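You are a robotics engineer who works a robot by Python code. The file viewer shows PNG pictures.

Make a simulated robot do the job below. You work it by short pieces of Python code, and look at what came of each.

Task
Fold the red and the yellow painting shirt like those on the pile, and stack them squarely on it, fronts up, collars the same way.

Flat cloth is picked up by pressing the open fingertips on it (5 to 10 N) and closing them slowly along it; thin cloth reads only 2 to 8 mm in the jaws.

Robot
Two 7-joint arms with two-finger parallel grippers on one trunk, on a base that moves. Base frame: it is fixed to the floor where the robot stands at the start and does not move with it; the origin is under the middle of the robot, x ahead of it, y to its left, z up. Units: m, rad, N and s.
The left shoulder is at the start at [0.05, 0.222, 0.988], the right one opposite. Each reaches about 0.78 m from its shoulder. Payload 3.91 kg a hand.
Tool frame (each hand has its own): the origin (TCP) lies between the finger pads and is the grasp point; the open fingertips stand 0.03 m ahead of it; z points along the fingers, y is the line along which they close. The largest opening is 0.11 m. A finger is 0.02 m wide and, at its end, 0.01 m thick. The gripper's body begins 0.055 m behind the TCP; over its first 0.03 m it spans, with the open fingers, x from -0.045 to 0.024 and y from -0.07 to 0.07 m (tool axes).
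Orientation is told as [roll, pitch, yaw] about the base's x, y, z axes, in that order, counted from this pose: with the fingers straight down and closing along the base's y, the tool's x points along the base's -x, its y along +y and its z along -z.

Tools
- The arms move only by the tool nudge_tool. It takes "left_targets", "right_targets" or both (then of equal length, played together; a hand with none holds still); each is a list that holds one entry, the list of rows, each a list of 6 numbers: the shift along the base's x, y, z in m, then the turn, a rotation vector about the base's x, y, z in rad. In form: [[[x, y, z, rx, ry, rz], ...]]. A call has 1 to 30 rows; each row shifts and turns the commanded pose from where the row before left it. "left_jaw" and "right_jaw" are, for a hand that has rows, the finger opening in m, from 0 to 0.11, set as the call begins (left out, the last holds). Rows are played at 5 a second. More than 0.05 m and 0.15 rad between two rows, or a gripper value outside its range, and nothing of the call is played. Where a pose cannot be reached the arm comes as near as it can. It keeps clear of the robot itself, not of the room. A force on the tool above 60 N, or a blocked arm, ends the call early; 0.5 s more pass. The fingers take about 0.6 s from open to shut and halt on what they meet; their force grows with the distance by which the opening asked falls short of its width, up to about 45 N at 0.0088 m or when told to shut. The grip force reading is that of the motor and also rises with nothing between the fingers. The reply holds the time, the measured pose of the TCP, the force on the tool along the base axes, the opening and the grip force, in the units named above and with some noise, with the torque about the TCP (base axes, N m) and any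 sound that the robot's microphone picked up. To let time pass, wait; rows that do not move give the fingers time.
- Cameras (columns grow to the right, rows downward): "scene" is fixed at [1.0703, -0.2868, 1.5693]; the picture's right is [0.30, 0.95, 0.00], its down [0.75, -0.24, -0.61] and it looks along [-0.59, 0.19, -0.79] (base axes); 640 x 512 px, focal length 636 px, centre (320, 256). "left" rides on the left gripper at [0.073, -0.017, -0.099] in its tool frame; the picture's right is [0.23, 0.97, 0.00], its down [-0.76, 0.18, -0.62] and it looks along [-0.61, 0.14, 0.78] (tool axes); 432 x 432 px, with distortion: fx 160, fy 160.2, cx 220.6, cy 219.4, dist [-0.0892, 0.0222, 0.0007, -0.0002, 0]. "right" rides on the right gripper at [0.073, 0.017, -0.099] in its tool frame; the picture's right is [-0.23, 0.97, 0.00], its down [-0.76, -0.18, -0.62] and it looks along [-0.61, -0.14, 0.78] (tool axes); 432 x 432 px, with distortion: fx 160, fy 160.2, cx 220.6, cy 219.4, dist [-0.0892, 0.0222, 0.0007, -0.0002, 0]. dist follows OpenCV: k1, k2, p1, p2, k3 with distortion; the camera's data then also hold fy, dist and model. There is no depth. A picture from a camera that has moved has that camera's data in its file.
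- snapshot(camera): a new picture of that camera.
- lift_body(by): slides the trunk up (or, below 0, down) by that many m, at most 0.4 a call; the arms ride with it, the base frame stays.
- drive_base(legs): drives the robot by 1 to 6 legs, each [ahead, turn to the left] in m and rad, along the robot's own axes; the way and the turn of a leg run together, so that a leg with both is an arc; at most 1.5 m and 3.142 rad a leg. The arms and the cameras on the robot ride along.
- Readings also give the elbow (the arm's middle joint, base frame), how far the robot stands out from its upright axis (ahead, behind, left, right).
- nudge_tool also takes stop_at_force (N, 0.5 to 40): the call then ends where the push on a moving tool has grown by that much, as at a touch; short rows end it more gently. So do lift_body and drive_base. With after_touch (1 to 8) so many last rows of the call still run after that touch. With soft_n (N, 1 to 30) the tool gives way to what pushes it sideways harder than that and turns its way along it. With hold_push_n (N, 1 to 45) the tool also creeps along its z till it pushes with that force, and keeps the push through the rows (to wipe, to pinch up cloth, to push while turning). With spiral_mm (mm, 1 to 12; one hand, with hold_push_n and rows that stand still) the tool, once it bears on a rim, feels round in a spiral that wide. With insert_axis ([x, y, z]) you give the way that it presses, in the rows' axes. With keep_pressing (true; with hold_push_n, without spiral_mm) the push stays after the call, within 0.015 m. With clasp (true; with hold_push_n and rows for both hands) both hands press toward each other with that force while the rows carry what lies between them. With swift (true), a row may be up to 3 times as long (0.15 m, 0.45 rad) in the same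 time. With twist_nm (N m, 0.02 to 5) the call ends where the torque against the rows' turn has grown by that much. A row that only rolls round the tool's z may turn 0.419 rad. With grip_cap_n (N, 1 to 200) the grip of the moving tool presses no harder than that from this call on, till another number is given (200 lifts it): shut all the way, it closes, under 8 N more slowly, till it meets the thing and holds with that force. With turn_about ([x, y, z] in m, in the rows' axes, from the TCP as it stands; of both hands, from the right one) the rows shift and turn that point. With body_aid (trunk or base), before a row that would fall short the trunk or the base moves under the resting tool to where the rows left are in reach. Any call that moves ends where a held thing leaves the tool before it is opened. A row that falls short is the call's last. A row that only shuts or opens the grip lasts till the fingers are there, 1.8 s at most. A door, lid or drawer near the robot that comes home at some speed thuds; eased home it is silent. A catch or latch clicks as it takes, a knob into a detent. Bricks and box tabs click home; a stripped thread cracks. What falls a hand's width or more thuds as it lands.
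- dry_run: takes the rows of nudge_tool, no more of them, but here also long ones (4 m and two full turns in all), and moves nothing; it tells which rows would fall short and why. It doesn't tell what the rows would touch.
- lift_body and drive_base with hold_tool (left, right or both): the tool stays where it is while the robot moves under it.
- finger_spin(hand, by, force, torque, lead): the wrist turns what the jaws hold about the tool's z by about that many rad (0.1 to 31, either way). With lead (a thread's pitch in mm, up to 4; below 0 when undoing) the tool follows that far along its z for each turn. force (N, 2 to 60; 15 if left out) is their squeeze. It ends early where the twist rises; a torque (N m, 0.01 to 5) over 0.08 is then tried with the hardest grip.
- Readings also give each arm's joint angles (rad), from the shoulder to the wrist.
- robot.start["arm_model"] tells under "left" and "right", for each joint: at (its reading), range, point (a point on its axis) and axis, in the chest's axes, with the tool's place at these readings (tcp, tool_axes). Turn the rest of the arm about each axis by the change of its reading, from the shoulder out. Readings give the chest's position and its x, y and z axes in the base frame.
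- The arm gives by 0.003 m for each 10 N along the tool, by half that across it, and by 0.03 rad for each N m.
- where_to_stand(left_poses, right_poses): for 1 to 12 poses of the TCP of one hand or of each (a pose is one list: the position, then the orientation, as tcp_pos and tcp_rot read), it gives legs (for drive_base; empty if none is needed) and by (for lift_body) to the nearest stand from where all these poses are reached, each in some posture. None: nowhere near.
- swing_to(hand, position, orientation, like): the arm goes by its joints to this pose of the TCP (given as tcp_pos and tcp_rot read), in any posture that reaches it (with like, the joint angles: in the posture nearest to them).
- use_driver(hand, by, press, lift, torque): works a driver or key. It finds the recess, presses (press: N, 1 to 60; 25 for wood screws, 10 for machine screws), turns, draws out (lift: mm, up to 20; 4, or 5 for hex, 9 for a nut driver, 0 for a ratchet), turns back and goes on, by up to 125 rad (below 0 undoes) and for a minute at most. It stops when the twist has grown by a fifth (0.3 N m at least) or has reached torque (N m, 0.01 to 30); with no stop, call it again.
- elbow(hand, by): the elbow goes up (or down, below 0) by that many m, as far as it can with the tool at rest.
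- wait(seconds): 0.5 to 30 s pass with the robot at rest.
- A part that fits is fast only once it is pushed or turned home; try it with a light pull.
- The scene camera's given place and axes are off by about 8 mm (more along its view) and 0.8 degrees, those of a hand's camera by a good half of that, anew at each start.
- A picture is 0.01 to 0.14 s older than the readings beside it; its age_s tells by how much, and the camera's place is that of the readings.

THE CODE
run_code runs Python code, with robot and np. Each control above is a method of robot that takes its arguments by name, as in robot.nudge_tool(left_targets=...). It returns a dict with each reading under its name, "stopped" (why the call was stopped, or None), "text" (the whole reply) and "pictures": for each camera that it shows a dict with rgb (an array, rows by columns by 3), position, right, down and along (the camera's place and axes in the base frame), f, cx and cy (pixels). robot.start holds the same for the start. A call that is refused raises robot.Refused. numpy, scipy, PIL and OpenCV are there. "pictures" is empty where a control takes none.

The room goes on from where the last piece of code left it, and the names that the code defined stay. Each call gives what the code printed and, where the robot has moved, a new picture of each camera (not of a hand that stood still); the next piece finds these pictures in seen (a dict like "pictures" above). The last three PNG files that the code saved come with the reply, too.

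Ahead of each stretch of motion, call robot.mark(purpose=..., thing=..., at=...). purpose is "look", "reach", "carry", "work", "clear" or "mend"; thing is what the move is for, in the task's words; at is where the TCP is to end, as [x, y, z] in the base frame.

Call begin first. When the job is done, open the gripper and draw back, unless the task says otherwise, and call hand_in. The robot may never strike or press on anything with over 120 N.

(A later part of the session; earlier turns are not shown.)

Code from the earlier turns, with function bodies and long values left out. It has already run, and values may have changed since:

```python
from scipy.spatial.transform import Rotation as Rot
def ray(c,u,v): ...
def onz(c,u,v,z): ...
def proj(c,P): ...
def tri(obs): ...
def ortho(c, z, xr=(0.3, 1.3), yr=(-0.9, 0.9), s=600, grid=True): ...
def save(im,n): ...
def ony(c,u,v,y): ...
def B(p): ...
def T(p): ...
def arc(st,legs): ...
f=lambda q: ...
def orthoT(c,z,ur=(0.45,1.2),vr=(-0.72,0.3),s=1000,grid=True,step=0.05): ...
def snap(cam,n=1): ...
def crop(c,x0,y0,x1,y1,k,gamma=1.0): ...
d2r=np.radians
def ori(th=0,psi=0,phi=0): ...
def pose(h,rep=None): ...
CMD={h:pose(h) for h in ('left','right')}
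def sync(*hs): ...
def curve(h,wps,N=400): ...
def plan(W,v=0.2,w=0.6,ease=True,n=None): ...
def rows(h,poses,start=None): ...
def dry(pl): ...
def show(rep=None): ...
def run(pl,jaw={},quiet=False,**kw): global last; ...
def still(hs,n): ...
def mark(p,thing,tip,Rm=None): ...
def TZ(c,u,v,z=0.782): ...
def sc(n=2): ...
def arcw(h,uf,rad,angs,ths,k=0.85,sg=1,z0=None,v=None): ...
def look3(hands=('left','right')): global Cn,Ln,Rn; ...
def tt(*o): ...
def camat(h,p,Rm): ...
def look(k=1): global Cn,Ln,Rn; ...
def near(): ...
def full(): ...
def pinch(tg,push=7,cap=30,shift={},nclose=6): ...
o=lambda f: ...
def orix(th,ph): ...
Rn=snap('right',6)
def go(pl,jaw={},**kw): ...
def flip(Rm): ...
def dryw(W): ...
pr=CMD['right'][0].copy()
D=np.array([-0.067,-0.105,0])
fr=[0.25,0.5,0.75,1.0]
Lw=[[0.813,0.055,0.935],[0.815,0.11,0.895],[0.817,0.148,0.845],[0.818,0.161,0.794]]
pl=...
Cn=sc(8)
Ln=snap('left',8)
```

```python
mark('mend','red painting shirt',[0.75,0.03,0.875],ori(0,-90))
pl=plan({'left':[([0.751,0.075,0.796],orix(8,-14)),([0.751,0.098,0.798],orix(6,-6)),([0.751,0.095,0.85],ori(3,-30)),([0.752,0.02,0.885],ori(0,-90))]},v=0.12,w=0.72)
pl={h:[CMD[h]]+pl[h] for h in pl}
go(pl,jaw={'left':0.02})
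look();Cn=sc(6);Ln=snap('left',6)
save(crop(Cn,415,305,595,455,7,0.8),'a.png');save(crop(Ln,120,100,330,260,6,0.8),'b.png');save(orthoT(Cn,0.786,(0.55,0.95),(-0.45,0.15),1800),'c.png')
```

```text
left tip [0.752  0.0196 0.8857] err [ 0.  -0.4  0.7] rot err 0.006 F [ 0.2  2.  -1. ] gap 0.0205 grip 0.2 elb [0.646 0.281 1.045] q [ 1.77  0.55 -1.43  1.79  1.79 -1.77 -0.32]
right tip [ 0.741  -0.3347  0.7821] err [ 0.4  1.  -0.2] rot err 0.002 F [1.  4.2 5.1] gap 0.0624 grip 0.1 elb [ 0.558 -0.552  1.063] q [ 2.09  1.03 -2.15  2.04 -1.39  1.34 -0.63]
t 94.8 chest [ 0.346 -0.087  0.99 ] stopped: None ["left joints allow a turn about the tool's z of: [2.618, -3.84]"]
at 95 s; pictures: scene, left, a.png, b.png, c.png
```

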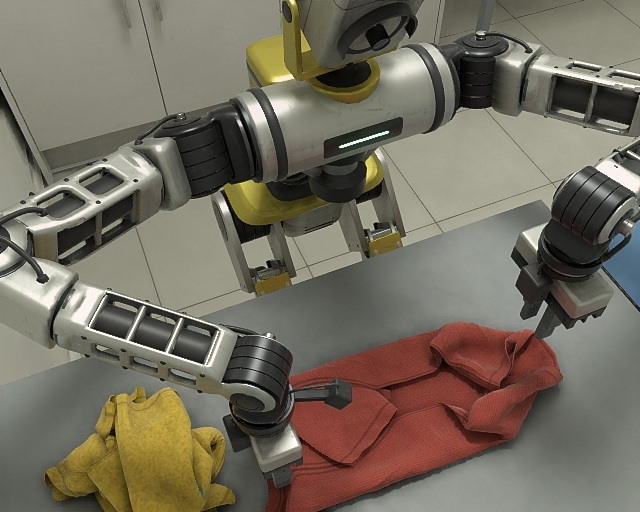

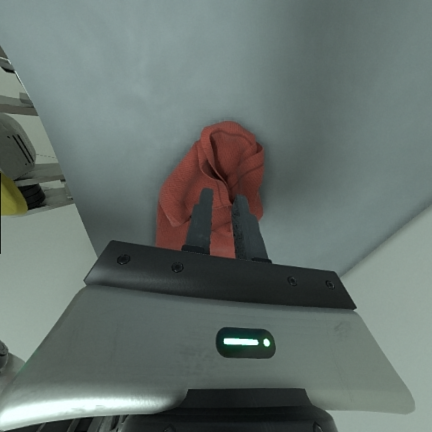

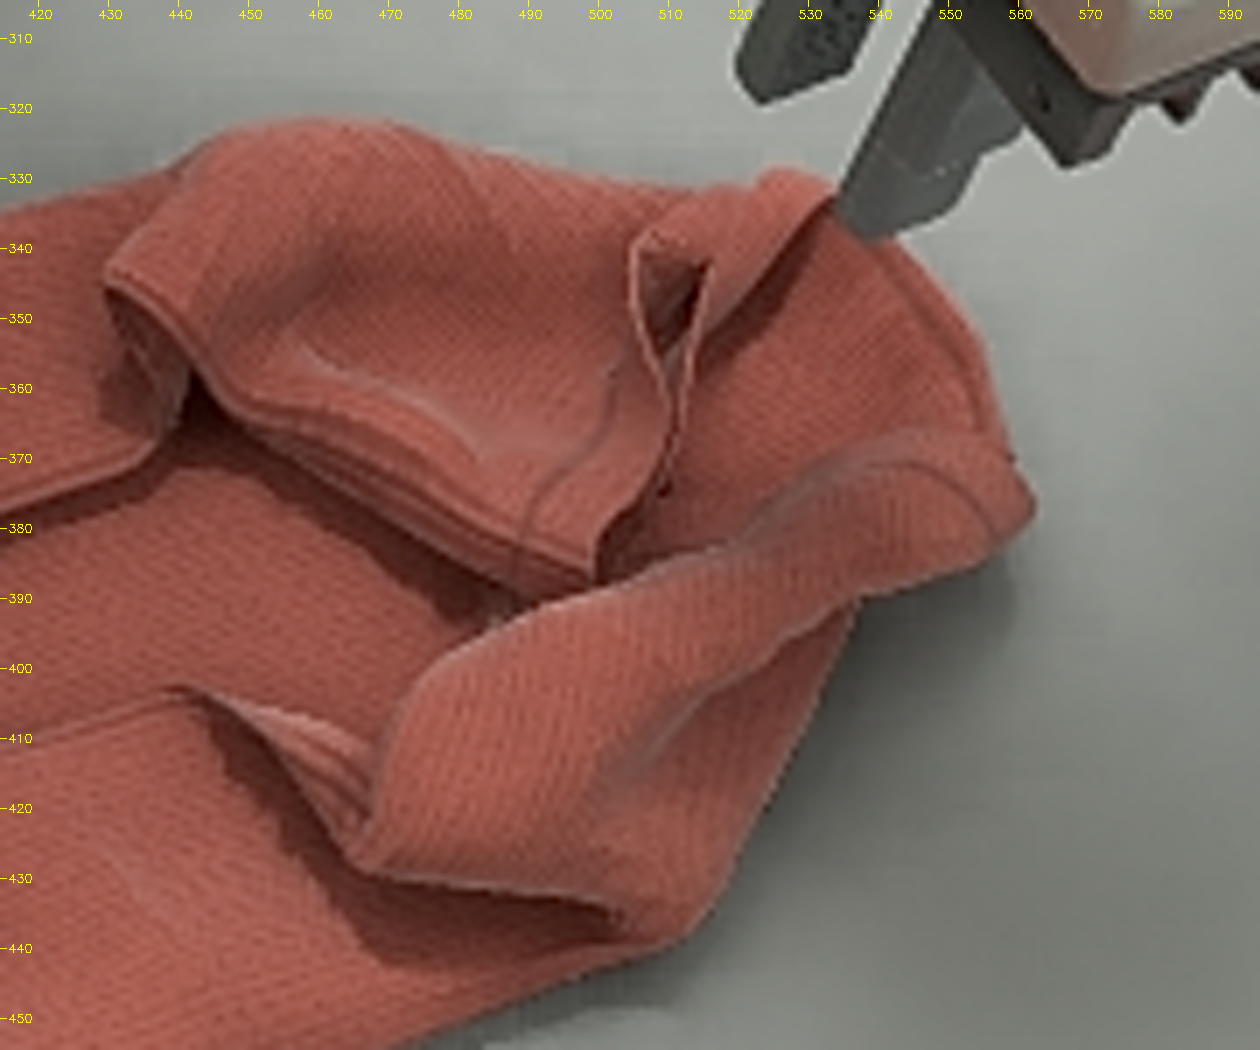

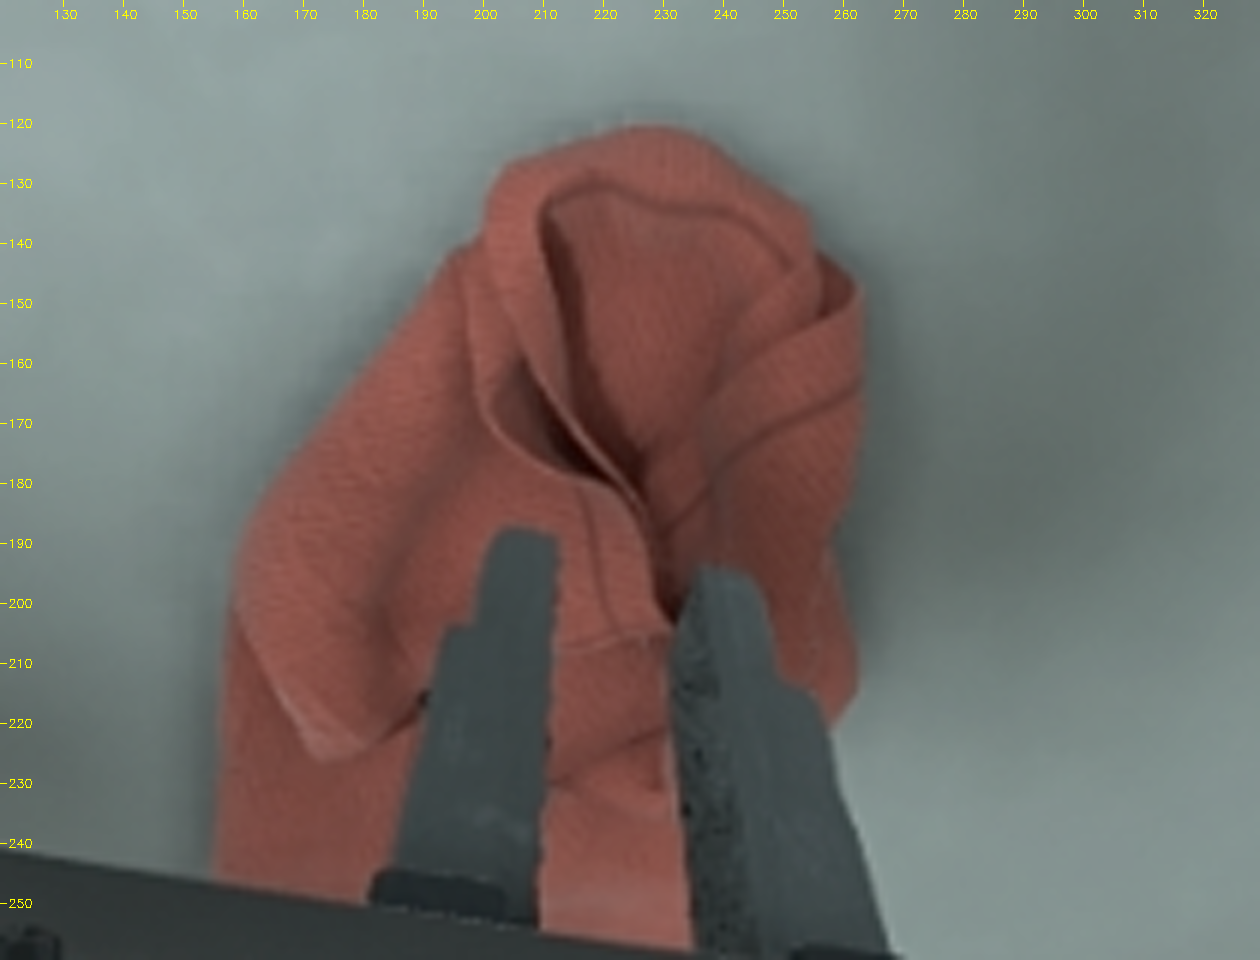

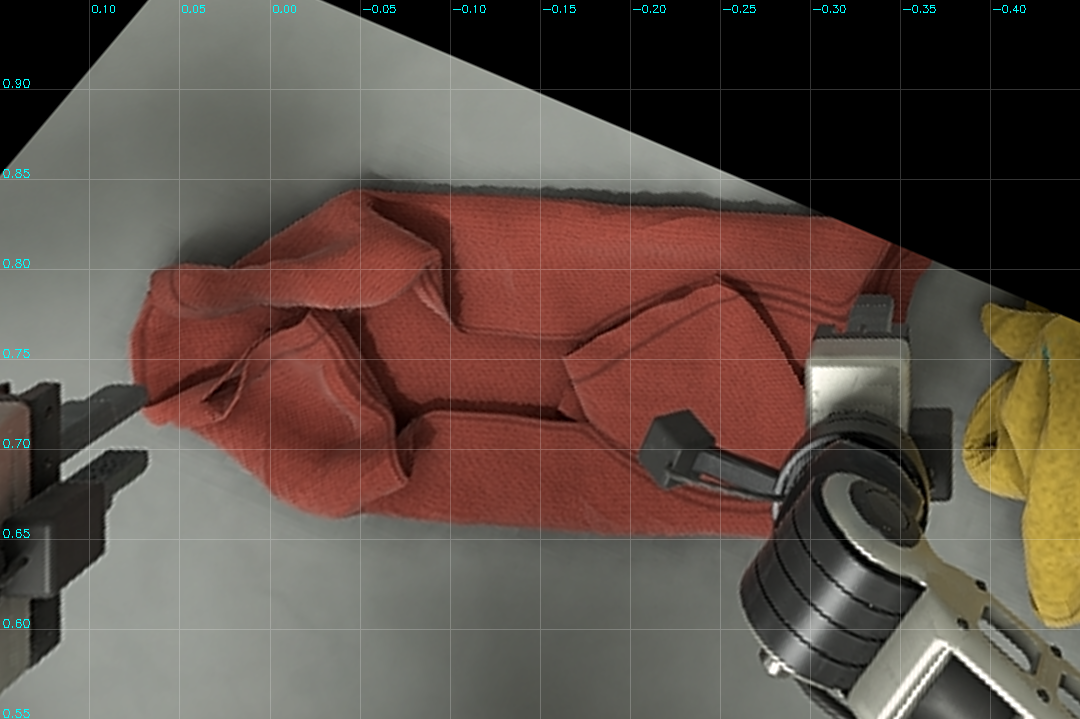

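```python
print(tt((Cn,499,386),(Ln,230,204)),tt((Cn,515,342),(Ln,207,160)),tt((Cn,562,377),(Ln,262,149)))
go(plan({'left':[([0.755,0.055,0.84],ori(18,-90)),([0.756,0.036,0.792],ori(28,-90))]},v=0.1,w=0.5),jaw={'left':0.004},quiet=True)
go(plan({'left':[([0.755,0.042,0.792],None)]},n=4,ease=False),jaw={'left':0.11})
def hemlook():
    global Cn,Ln
    look();Cn=sc(4);Ln=snap('left',4)
    save(crop(Cn,405,285,615,465,6,0.8),'a.png');save(crop(Ln,70,80,380,280,4,0.8),'b.png');save(orthoT(Cn,0.786,(0.55,0.95),(-0.45,0.15),1800),'c.png')
hemlook()
```

```text
(array([ 0.7811, -0.0331,  0.8084]), [0.0022, 0.0022]) (array([0.734 , 0.0244, 0.8075]), [0.0011, 0.0011]) (array([0.8009, 0.0536, 0.802 ]), [0.0024, 0.0024])
left tip [0.7552 0.0421 0.7927] err [0.2 0.1 0.7] rot err 0.006 F [0.4 0.8 0. ] gap 0.11 grip 0.0 elb [0.575 0.369 0.96 ] q [ 1.4   0.94 -1.36  1.94  1.78 -1.26 -0.64]
right tip [ 0.741  -0.3349  0.7821] err [ 0.4  0.8 -0.2] rot err 0.002 F [0.7 3.9 5.2] gap 0.0624 grip 0.0 elb [ 0.558 -0.552  1.063] q [ 2.09  1.03 -2.15  2.04 -1.39  1.34 -0.63]
t 98.5 chest [ 0.346 -0.087  0.99 ] stopped: None ["left joints allow a turn about the tool's z of: [2.269, -3.665]"]
at 99 s; pictures: scene, left, a.png, b.png, c.png
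```

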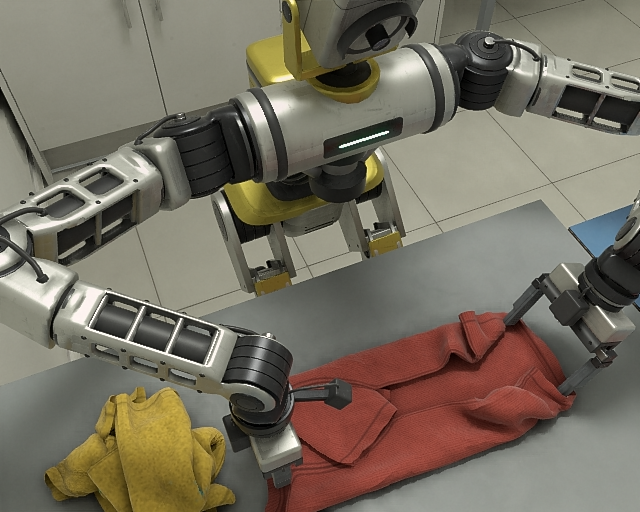

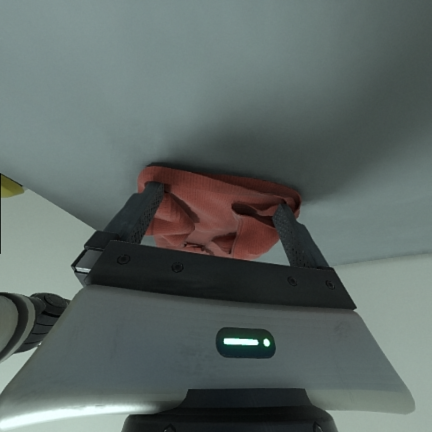

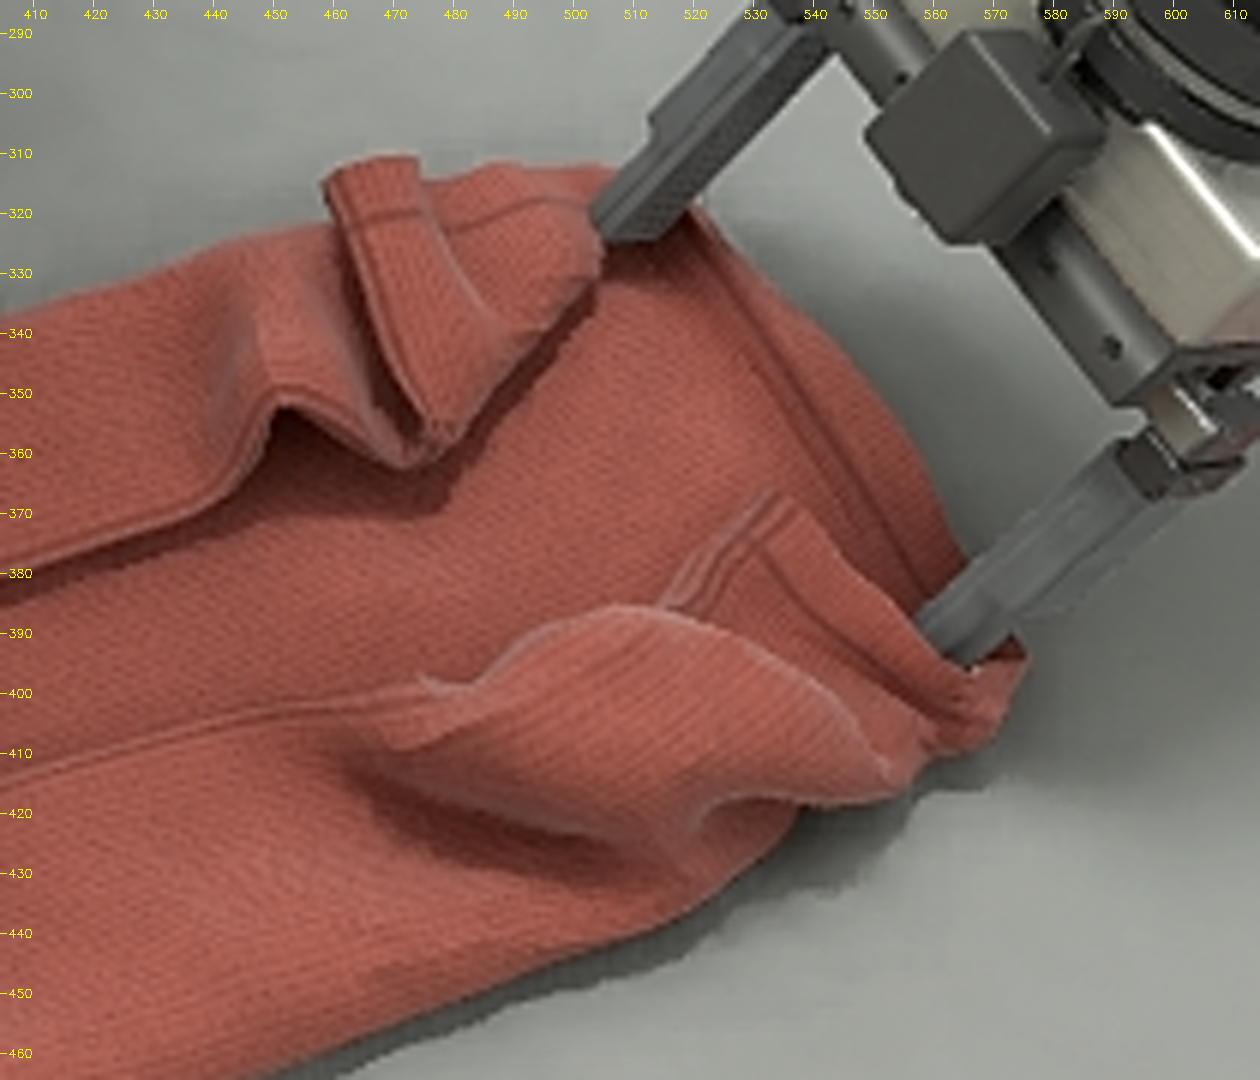

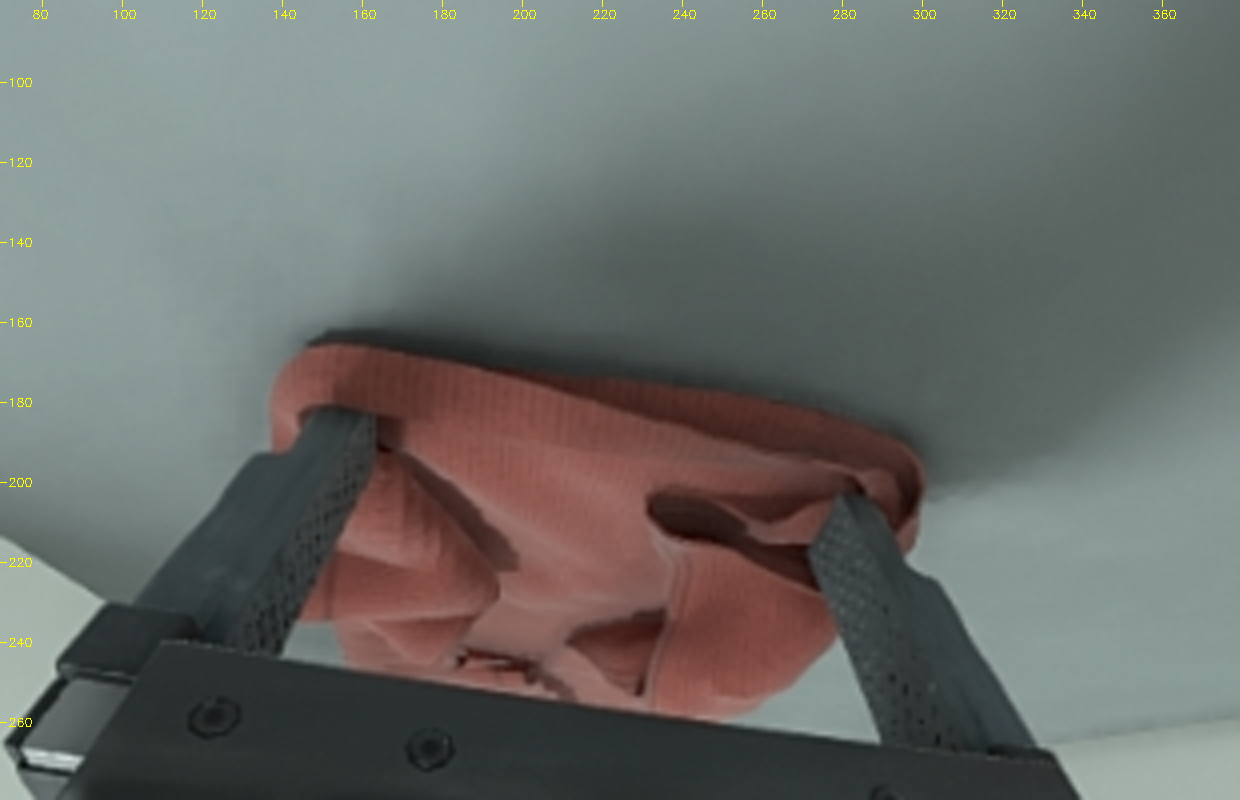

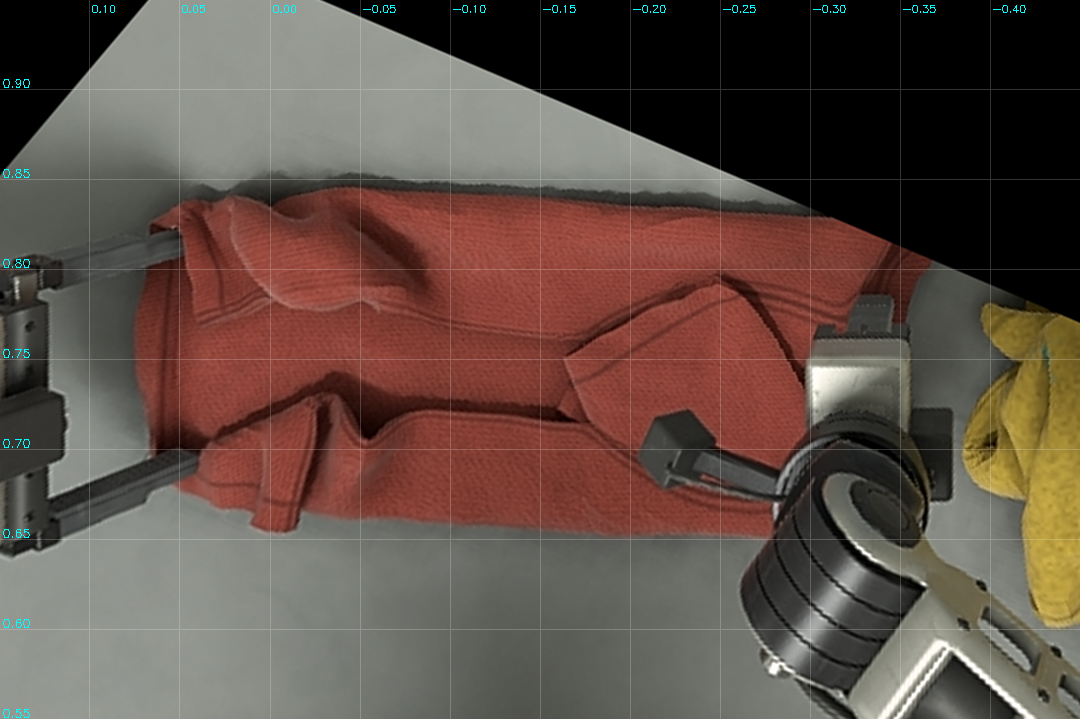

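```python
go(plan({'left':[([0.772,0.052,0.792],None),([0.781,0.068,0.792],None),([0.781,0.092,0.80],None),([0.765,0.09,0.84],ori(20,-90))]},v=0.08),quiet=True)
go(plan({'left':[([0.72,0.06,0.87],ori(14,-90)),([0.685,0.02,0.865],ori(10,-90))]},v=0.12),jaw={'left':0.045})
hemlook()
```

```text
left tip [0.6847 0.0201 0.8652] err [-0.3  0.1  0.2] rot err 0.006 F [-0.   1.6  1. ] gap 0.0619 grip 0.6 elb [0.614 0.33  1.021] q [ 1.7   0.75 -1.36  2.13  1.84 -1.6  -0.18]
right tip [ 0.7411 -0.3348  0.7821] err [ 0.5  0.9 -0.2] rot err 0.003 F [0.5 4.  5. ] gap 0.0624 grip 0.0 elb [ 0.558 -0.552  1.061] q [ 2.1   1.03 -2.15  2.04 -1.39  1.35 -0.64]
t 102.2 chest [ 0.346 -0.087  0.988] stopped: None ["left joints allow a turn about the tool's z of: [2.793, -3.316]"]
at 103 s; pictures: scene, left, a.png, b.png, c.png
```

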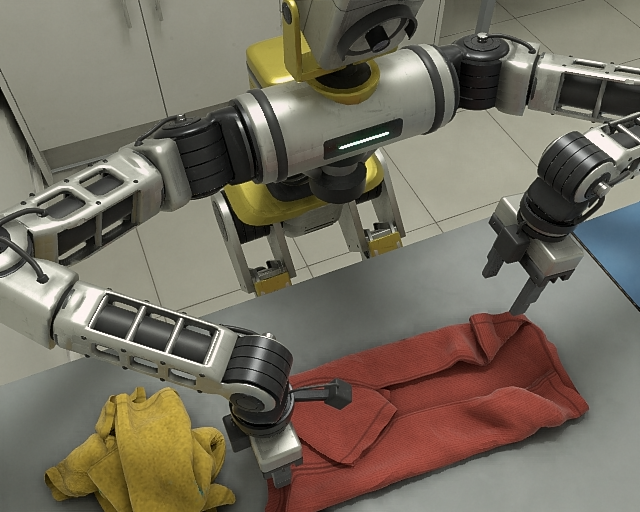

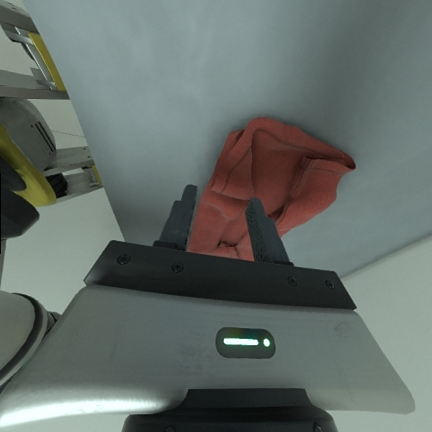

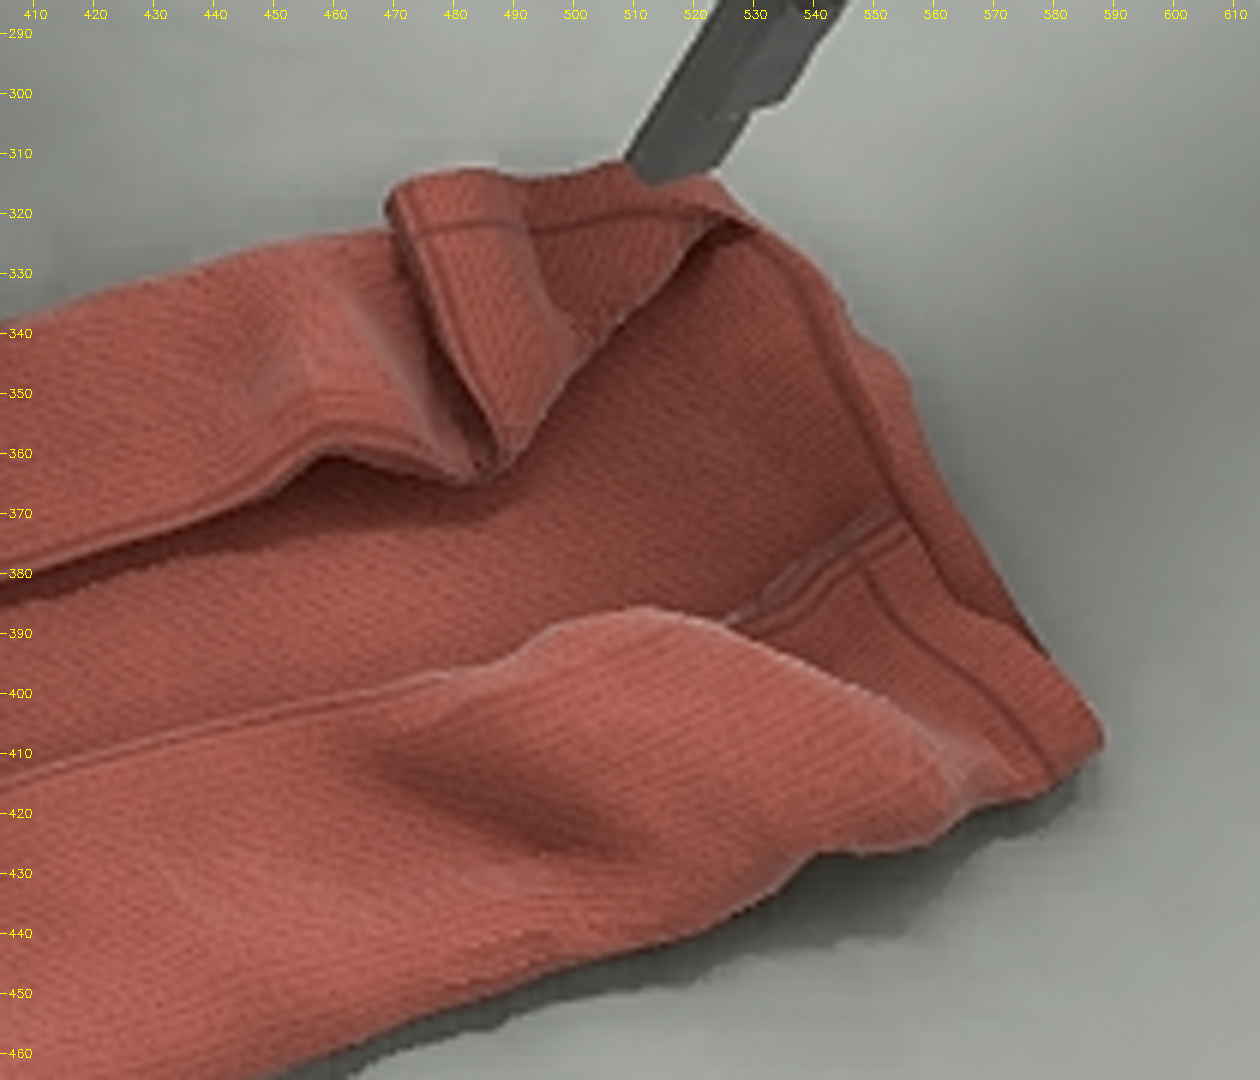

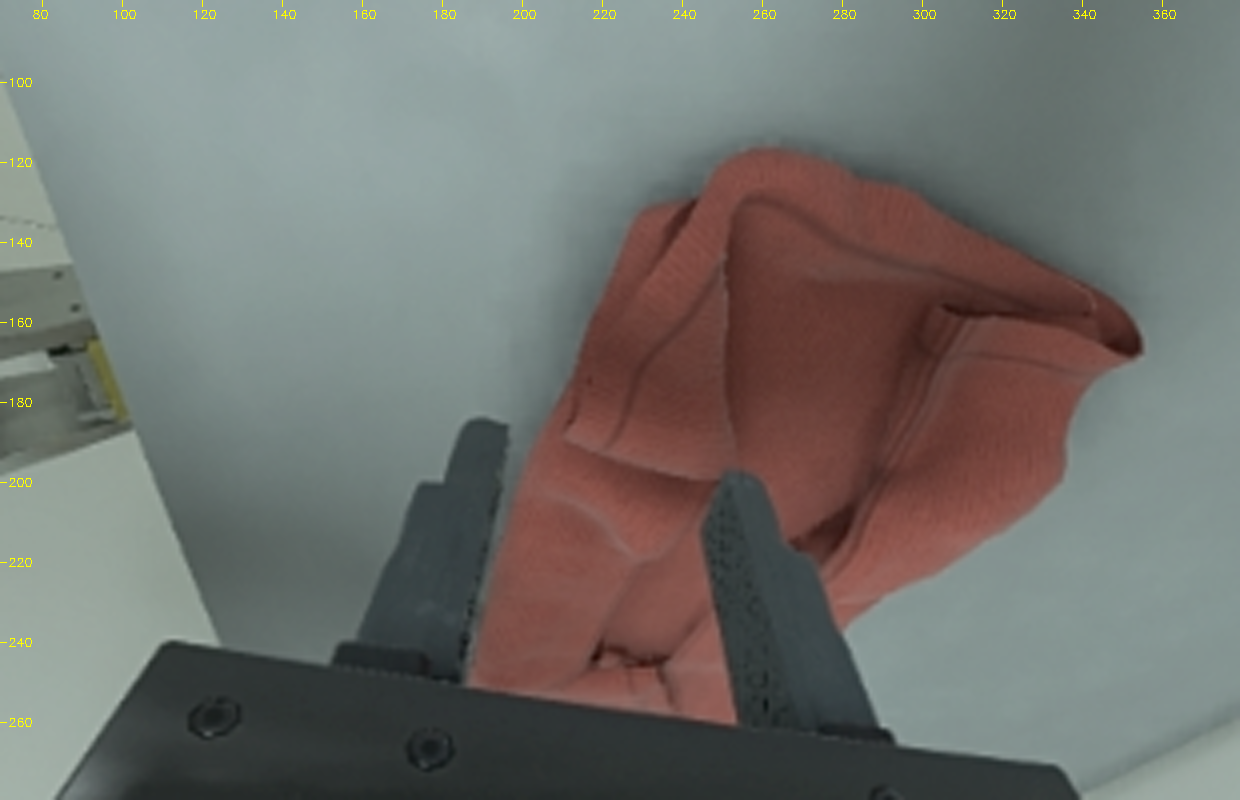

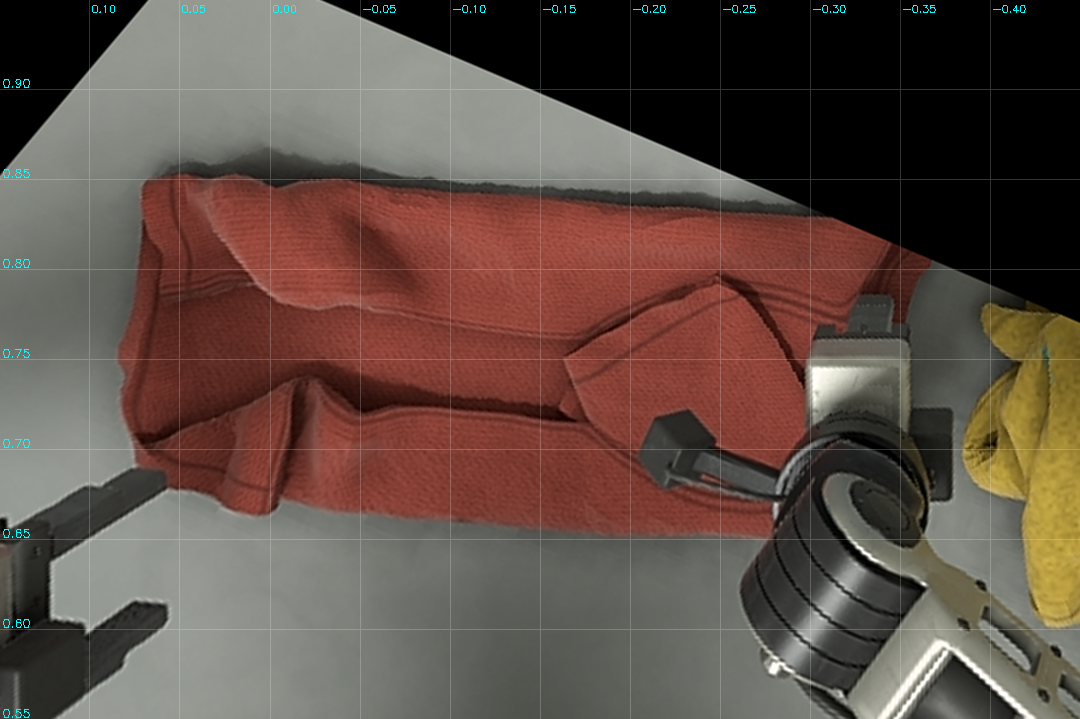

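```python
print('FC',tt((Cn,469,317),(Ln,211,187)),'stitch',tt((Cn,473,323),(Ln,222,192)),'crease end',tt((Cn,489,361),(Ln,252,198)),'hem crease',tt((Cn,524,321),(Ln,251,143)))
print('far corner',tt((Cn,588,407),(Ln,355,167)),'far FC',tt((Cn,554,371),(Ln,310,158)))
print(TZ(Ln,229,132,0.787))
```

```text
FC (array([ 0.6769, -0.0131,  0.8096]), [0.0005, 0.0005]) stitch (array([ 0.691 , -0.0149,  0.814 ]), [0.0018, 0.0018]) crease end (array([ 0.7414, -0.022 ,  0.8009]), [0.0027, 0.0027]) hem crease (array([0.7098, 0.0543, 0.8076]), [0.0021, 0.0021])
far corner (array([0.8493, 0.0594, 0.7992]), [0.0026, 0.0026]) far FC (array([0.7879, 0.0523, 0.7962]), [0.0021, 0.0021])
[0.6845 0.0515 0.787 ]
at 103 s; pictures: none, as the robot has not moved
```

```python
go(plan({'left':[([0.688,0.002,0.83],ori(4,-90)),([0.688,-0.002,0.803],ori(0,-90))]},v=0.09),jaw={'left':0.04},quiet=True)
run(still(('left',),5),jaw={'left':0},grip_cap_n=30)
hemlook()
```

```text
left tip [ 0.6886 -0.0019  0.8039] err [0.6 0.1 0.9] rot err 0.002 F [0.  1.1 0. ] gap 0.0018 grip 27.2 elb [0.649 0.283 1.012] q [ 1.66  0.56 -1.53  2.08  1.67 -1.61 -0.07]
right tip [ 0.7411 -0.3349  0.7821] err [ 0.5  0.8 -0.2] rot err 0.003 F [0.2 3.5 5.4] gap 0.0624 grip 0.1 elb [ 0.558 -0.552  1.062] q [ 2.09  1.03 -2.15  2.04 -1.39  1.34 -0.64]
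t 106.4 chest [ 0.346 -0.087  0.988] stopped: None ["left joints allow a turn about the tool's z of: [2.793, -3.142]"]
at 106 s; pictures: scene, left, a.png, b.png, c.png
```

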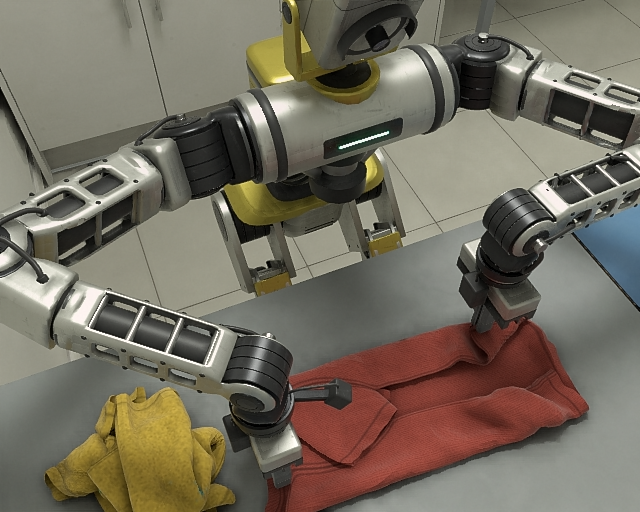

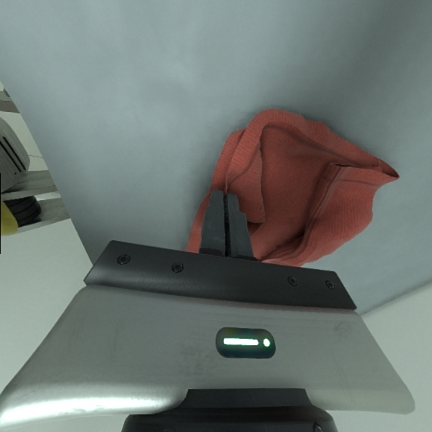

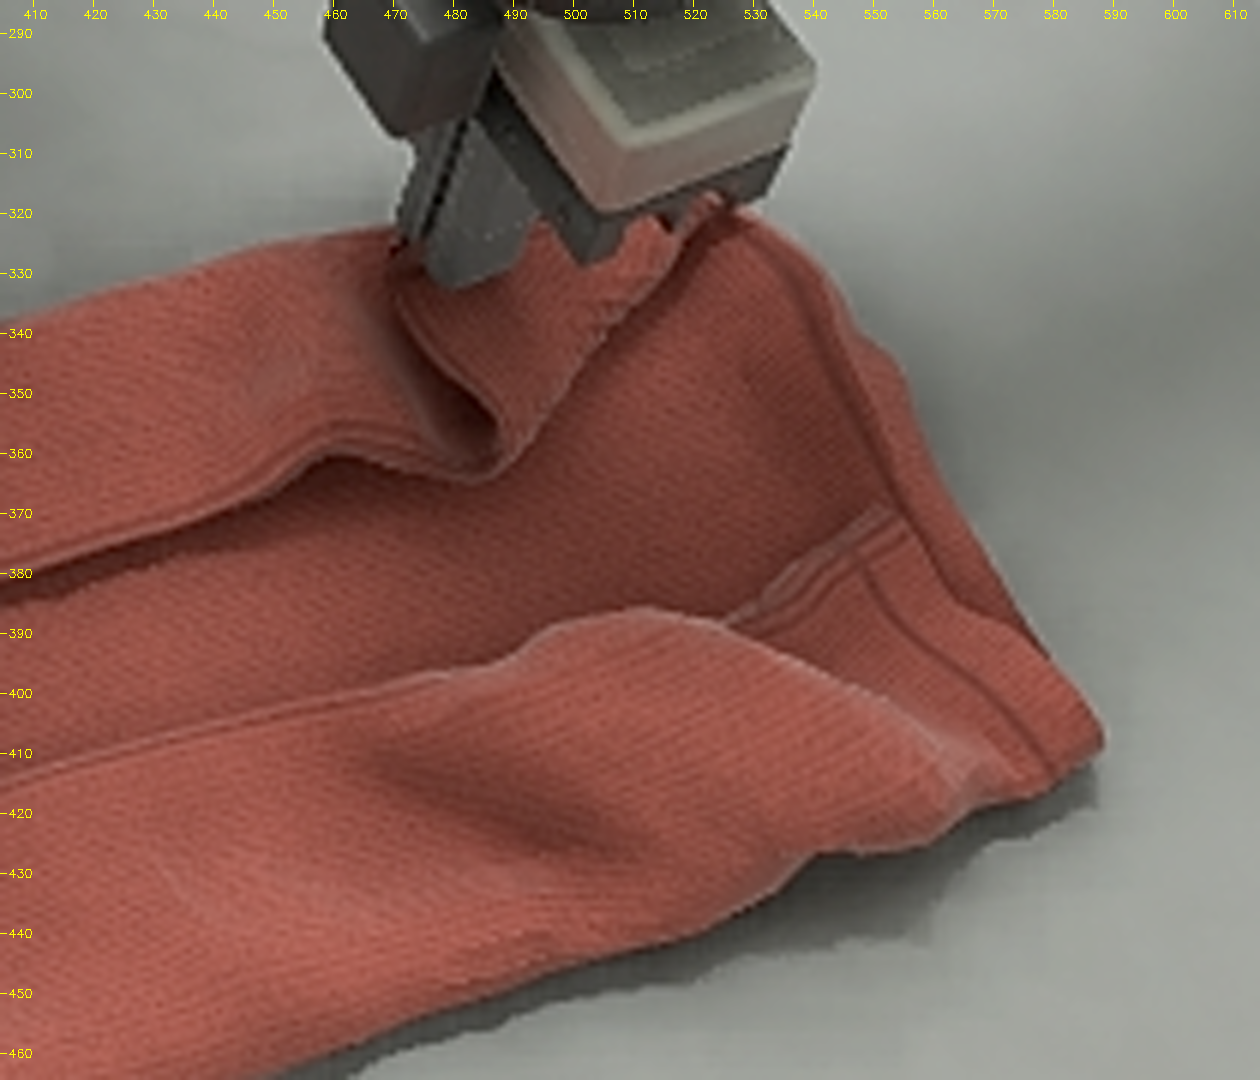

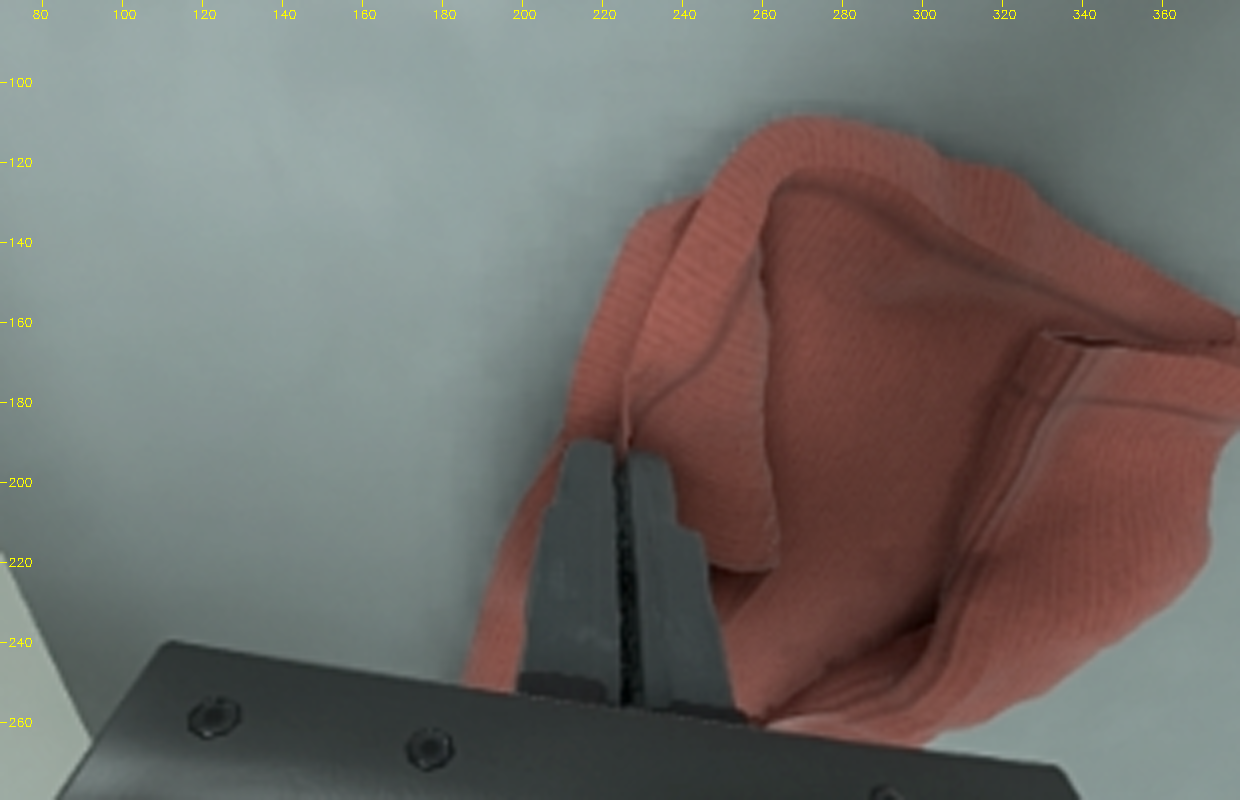

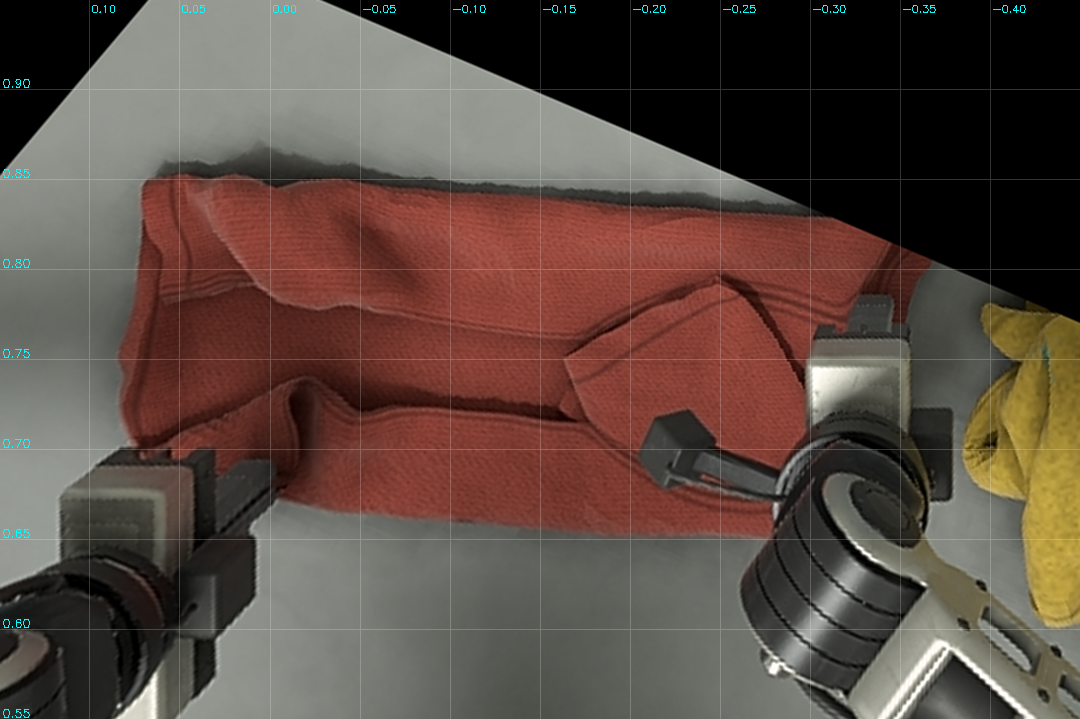

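```python
def oriy(th,psi,b): return Rot.from_euler('y',d2r(b)).as_matrix()@ori(th,psi)   # b>0: fingers point back toward the robot
go(plan({'left':[([0.68,0.025,0.835],oriy(15,-90,-3)),([0.655,0.058,0.83],oriy(35,-90,-8)),([0.626,0.068,0.808],oriy(42,-90,-12))]},v=0.09,w=0.5))
hemlook()
```

```text
left tip [0.6278 0.0682 0.808 ] err [1.8 0.2 0. ] rot err 0.007 F [2.  2.3 1.2] gap 0.0018 grip 27.1 elb [0.408 0.434 0.985] q [ 1.26  1.55 -1.36  2.51  1.87 -0.85 -0.87]
right tip [ 0.741  -0.3348  0.7821] err [ 0.4  0.9 -0.2] rot err 0.0 F [0.4 3.6 5.4] gap 0.0624 grip 0.1 elb [ 0.558 -0.552  1.062] q [ 2.09  1.03 -2.15  2.04 -1.39  1.34 -0.64]
t 108.9 chest [ 0.346 -0.087  0.988] stopped: None ["left joints allow a turn about the tool's z of: [0.0, 0.0]"]
at 109 s; pictures: scene, left, a.png, b.png, c.png
```

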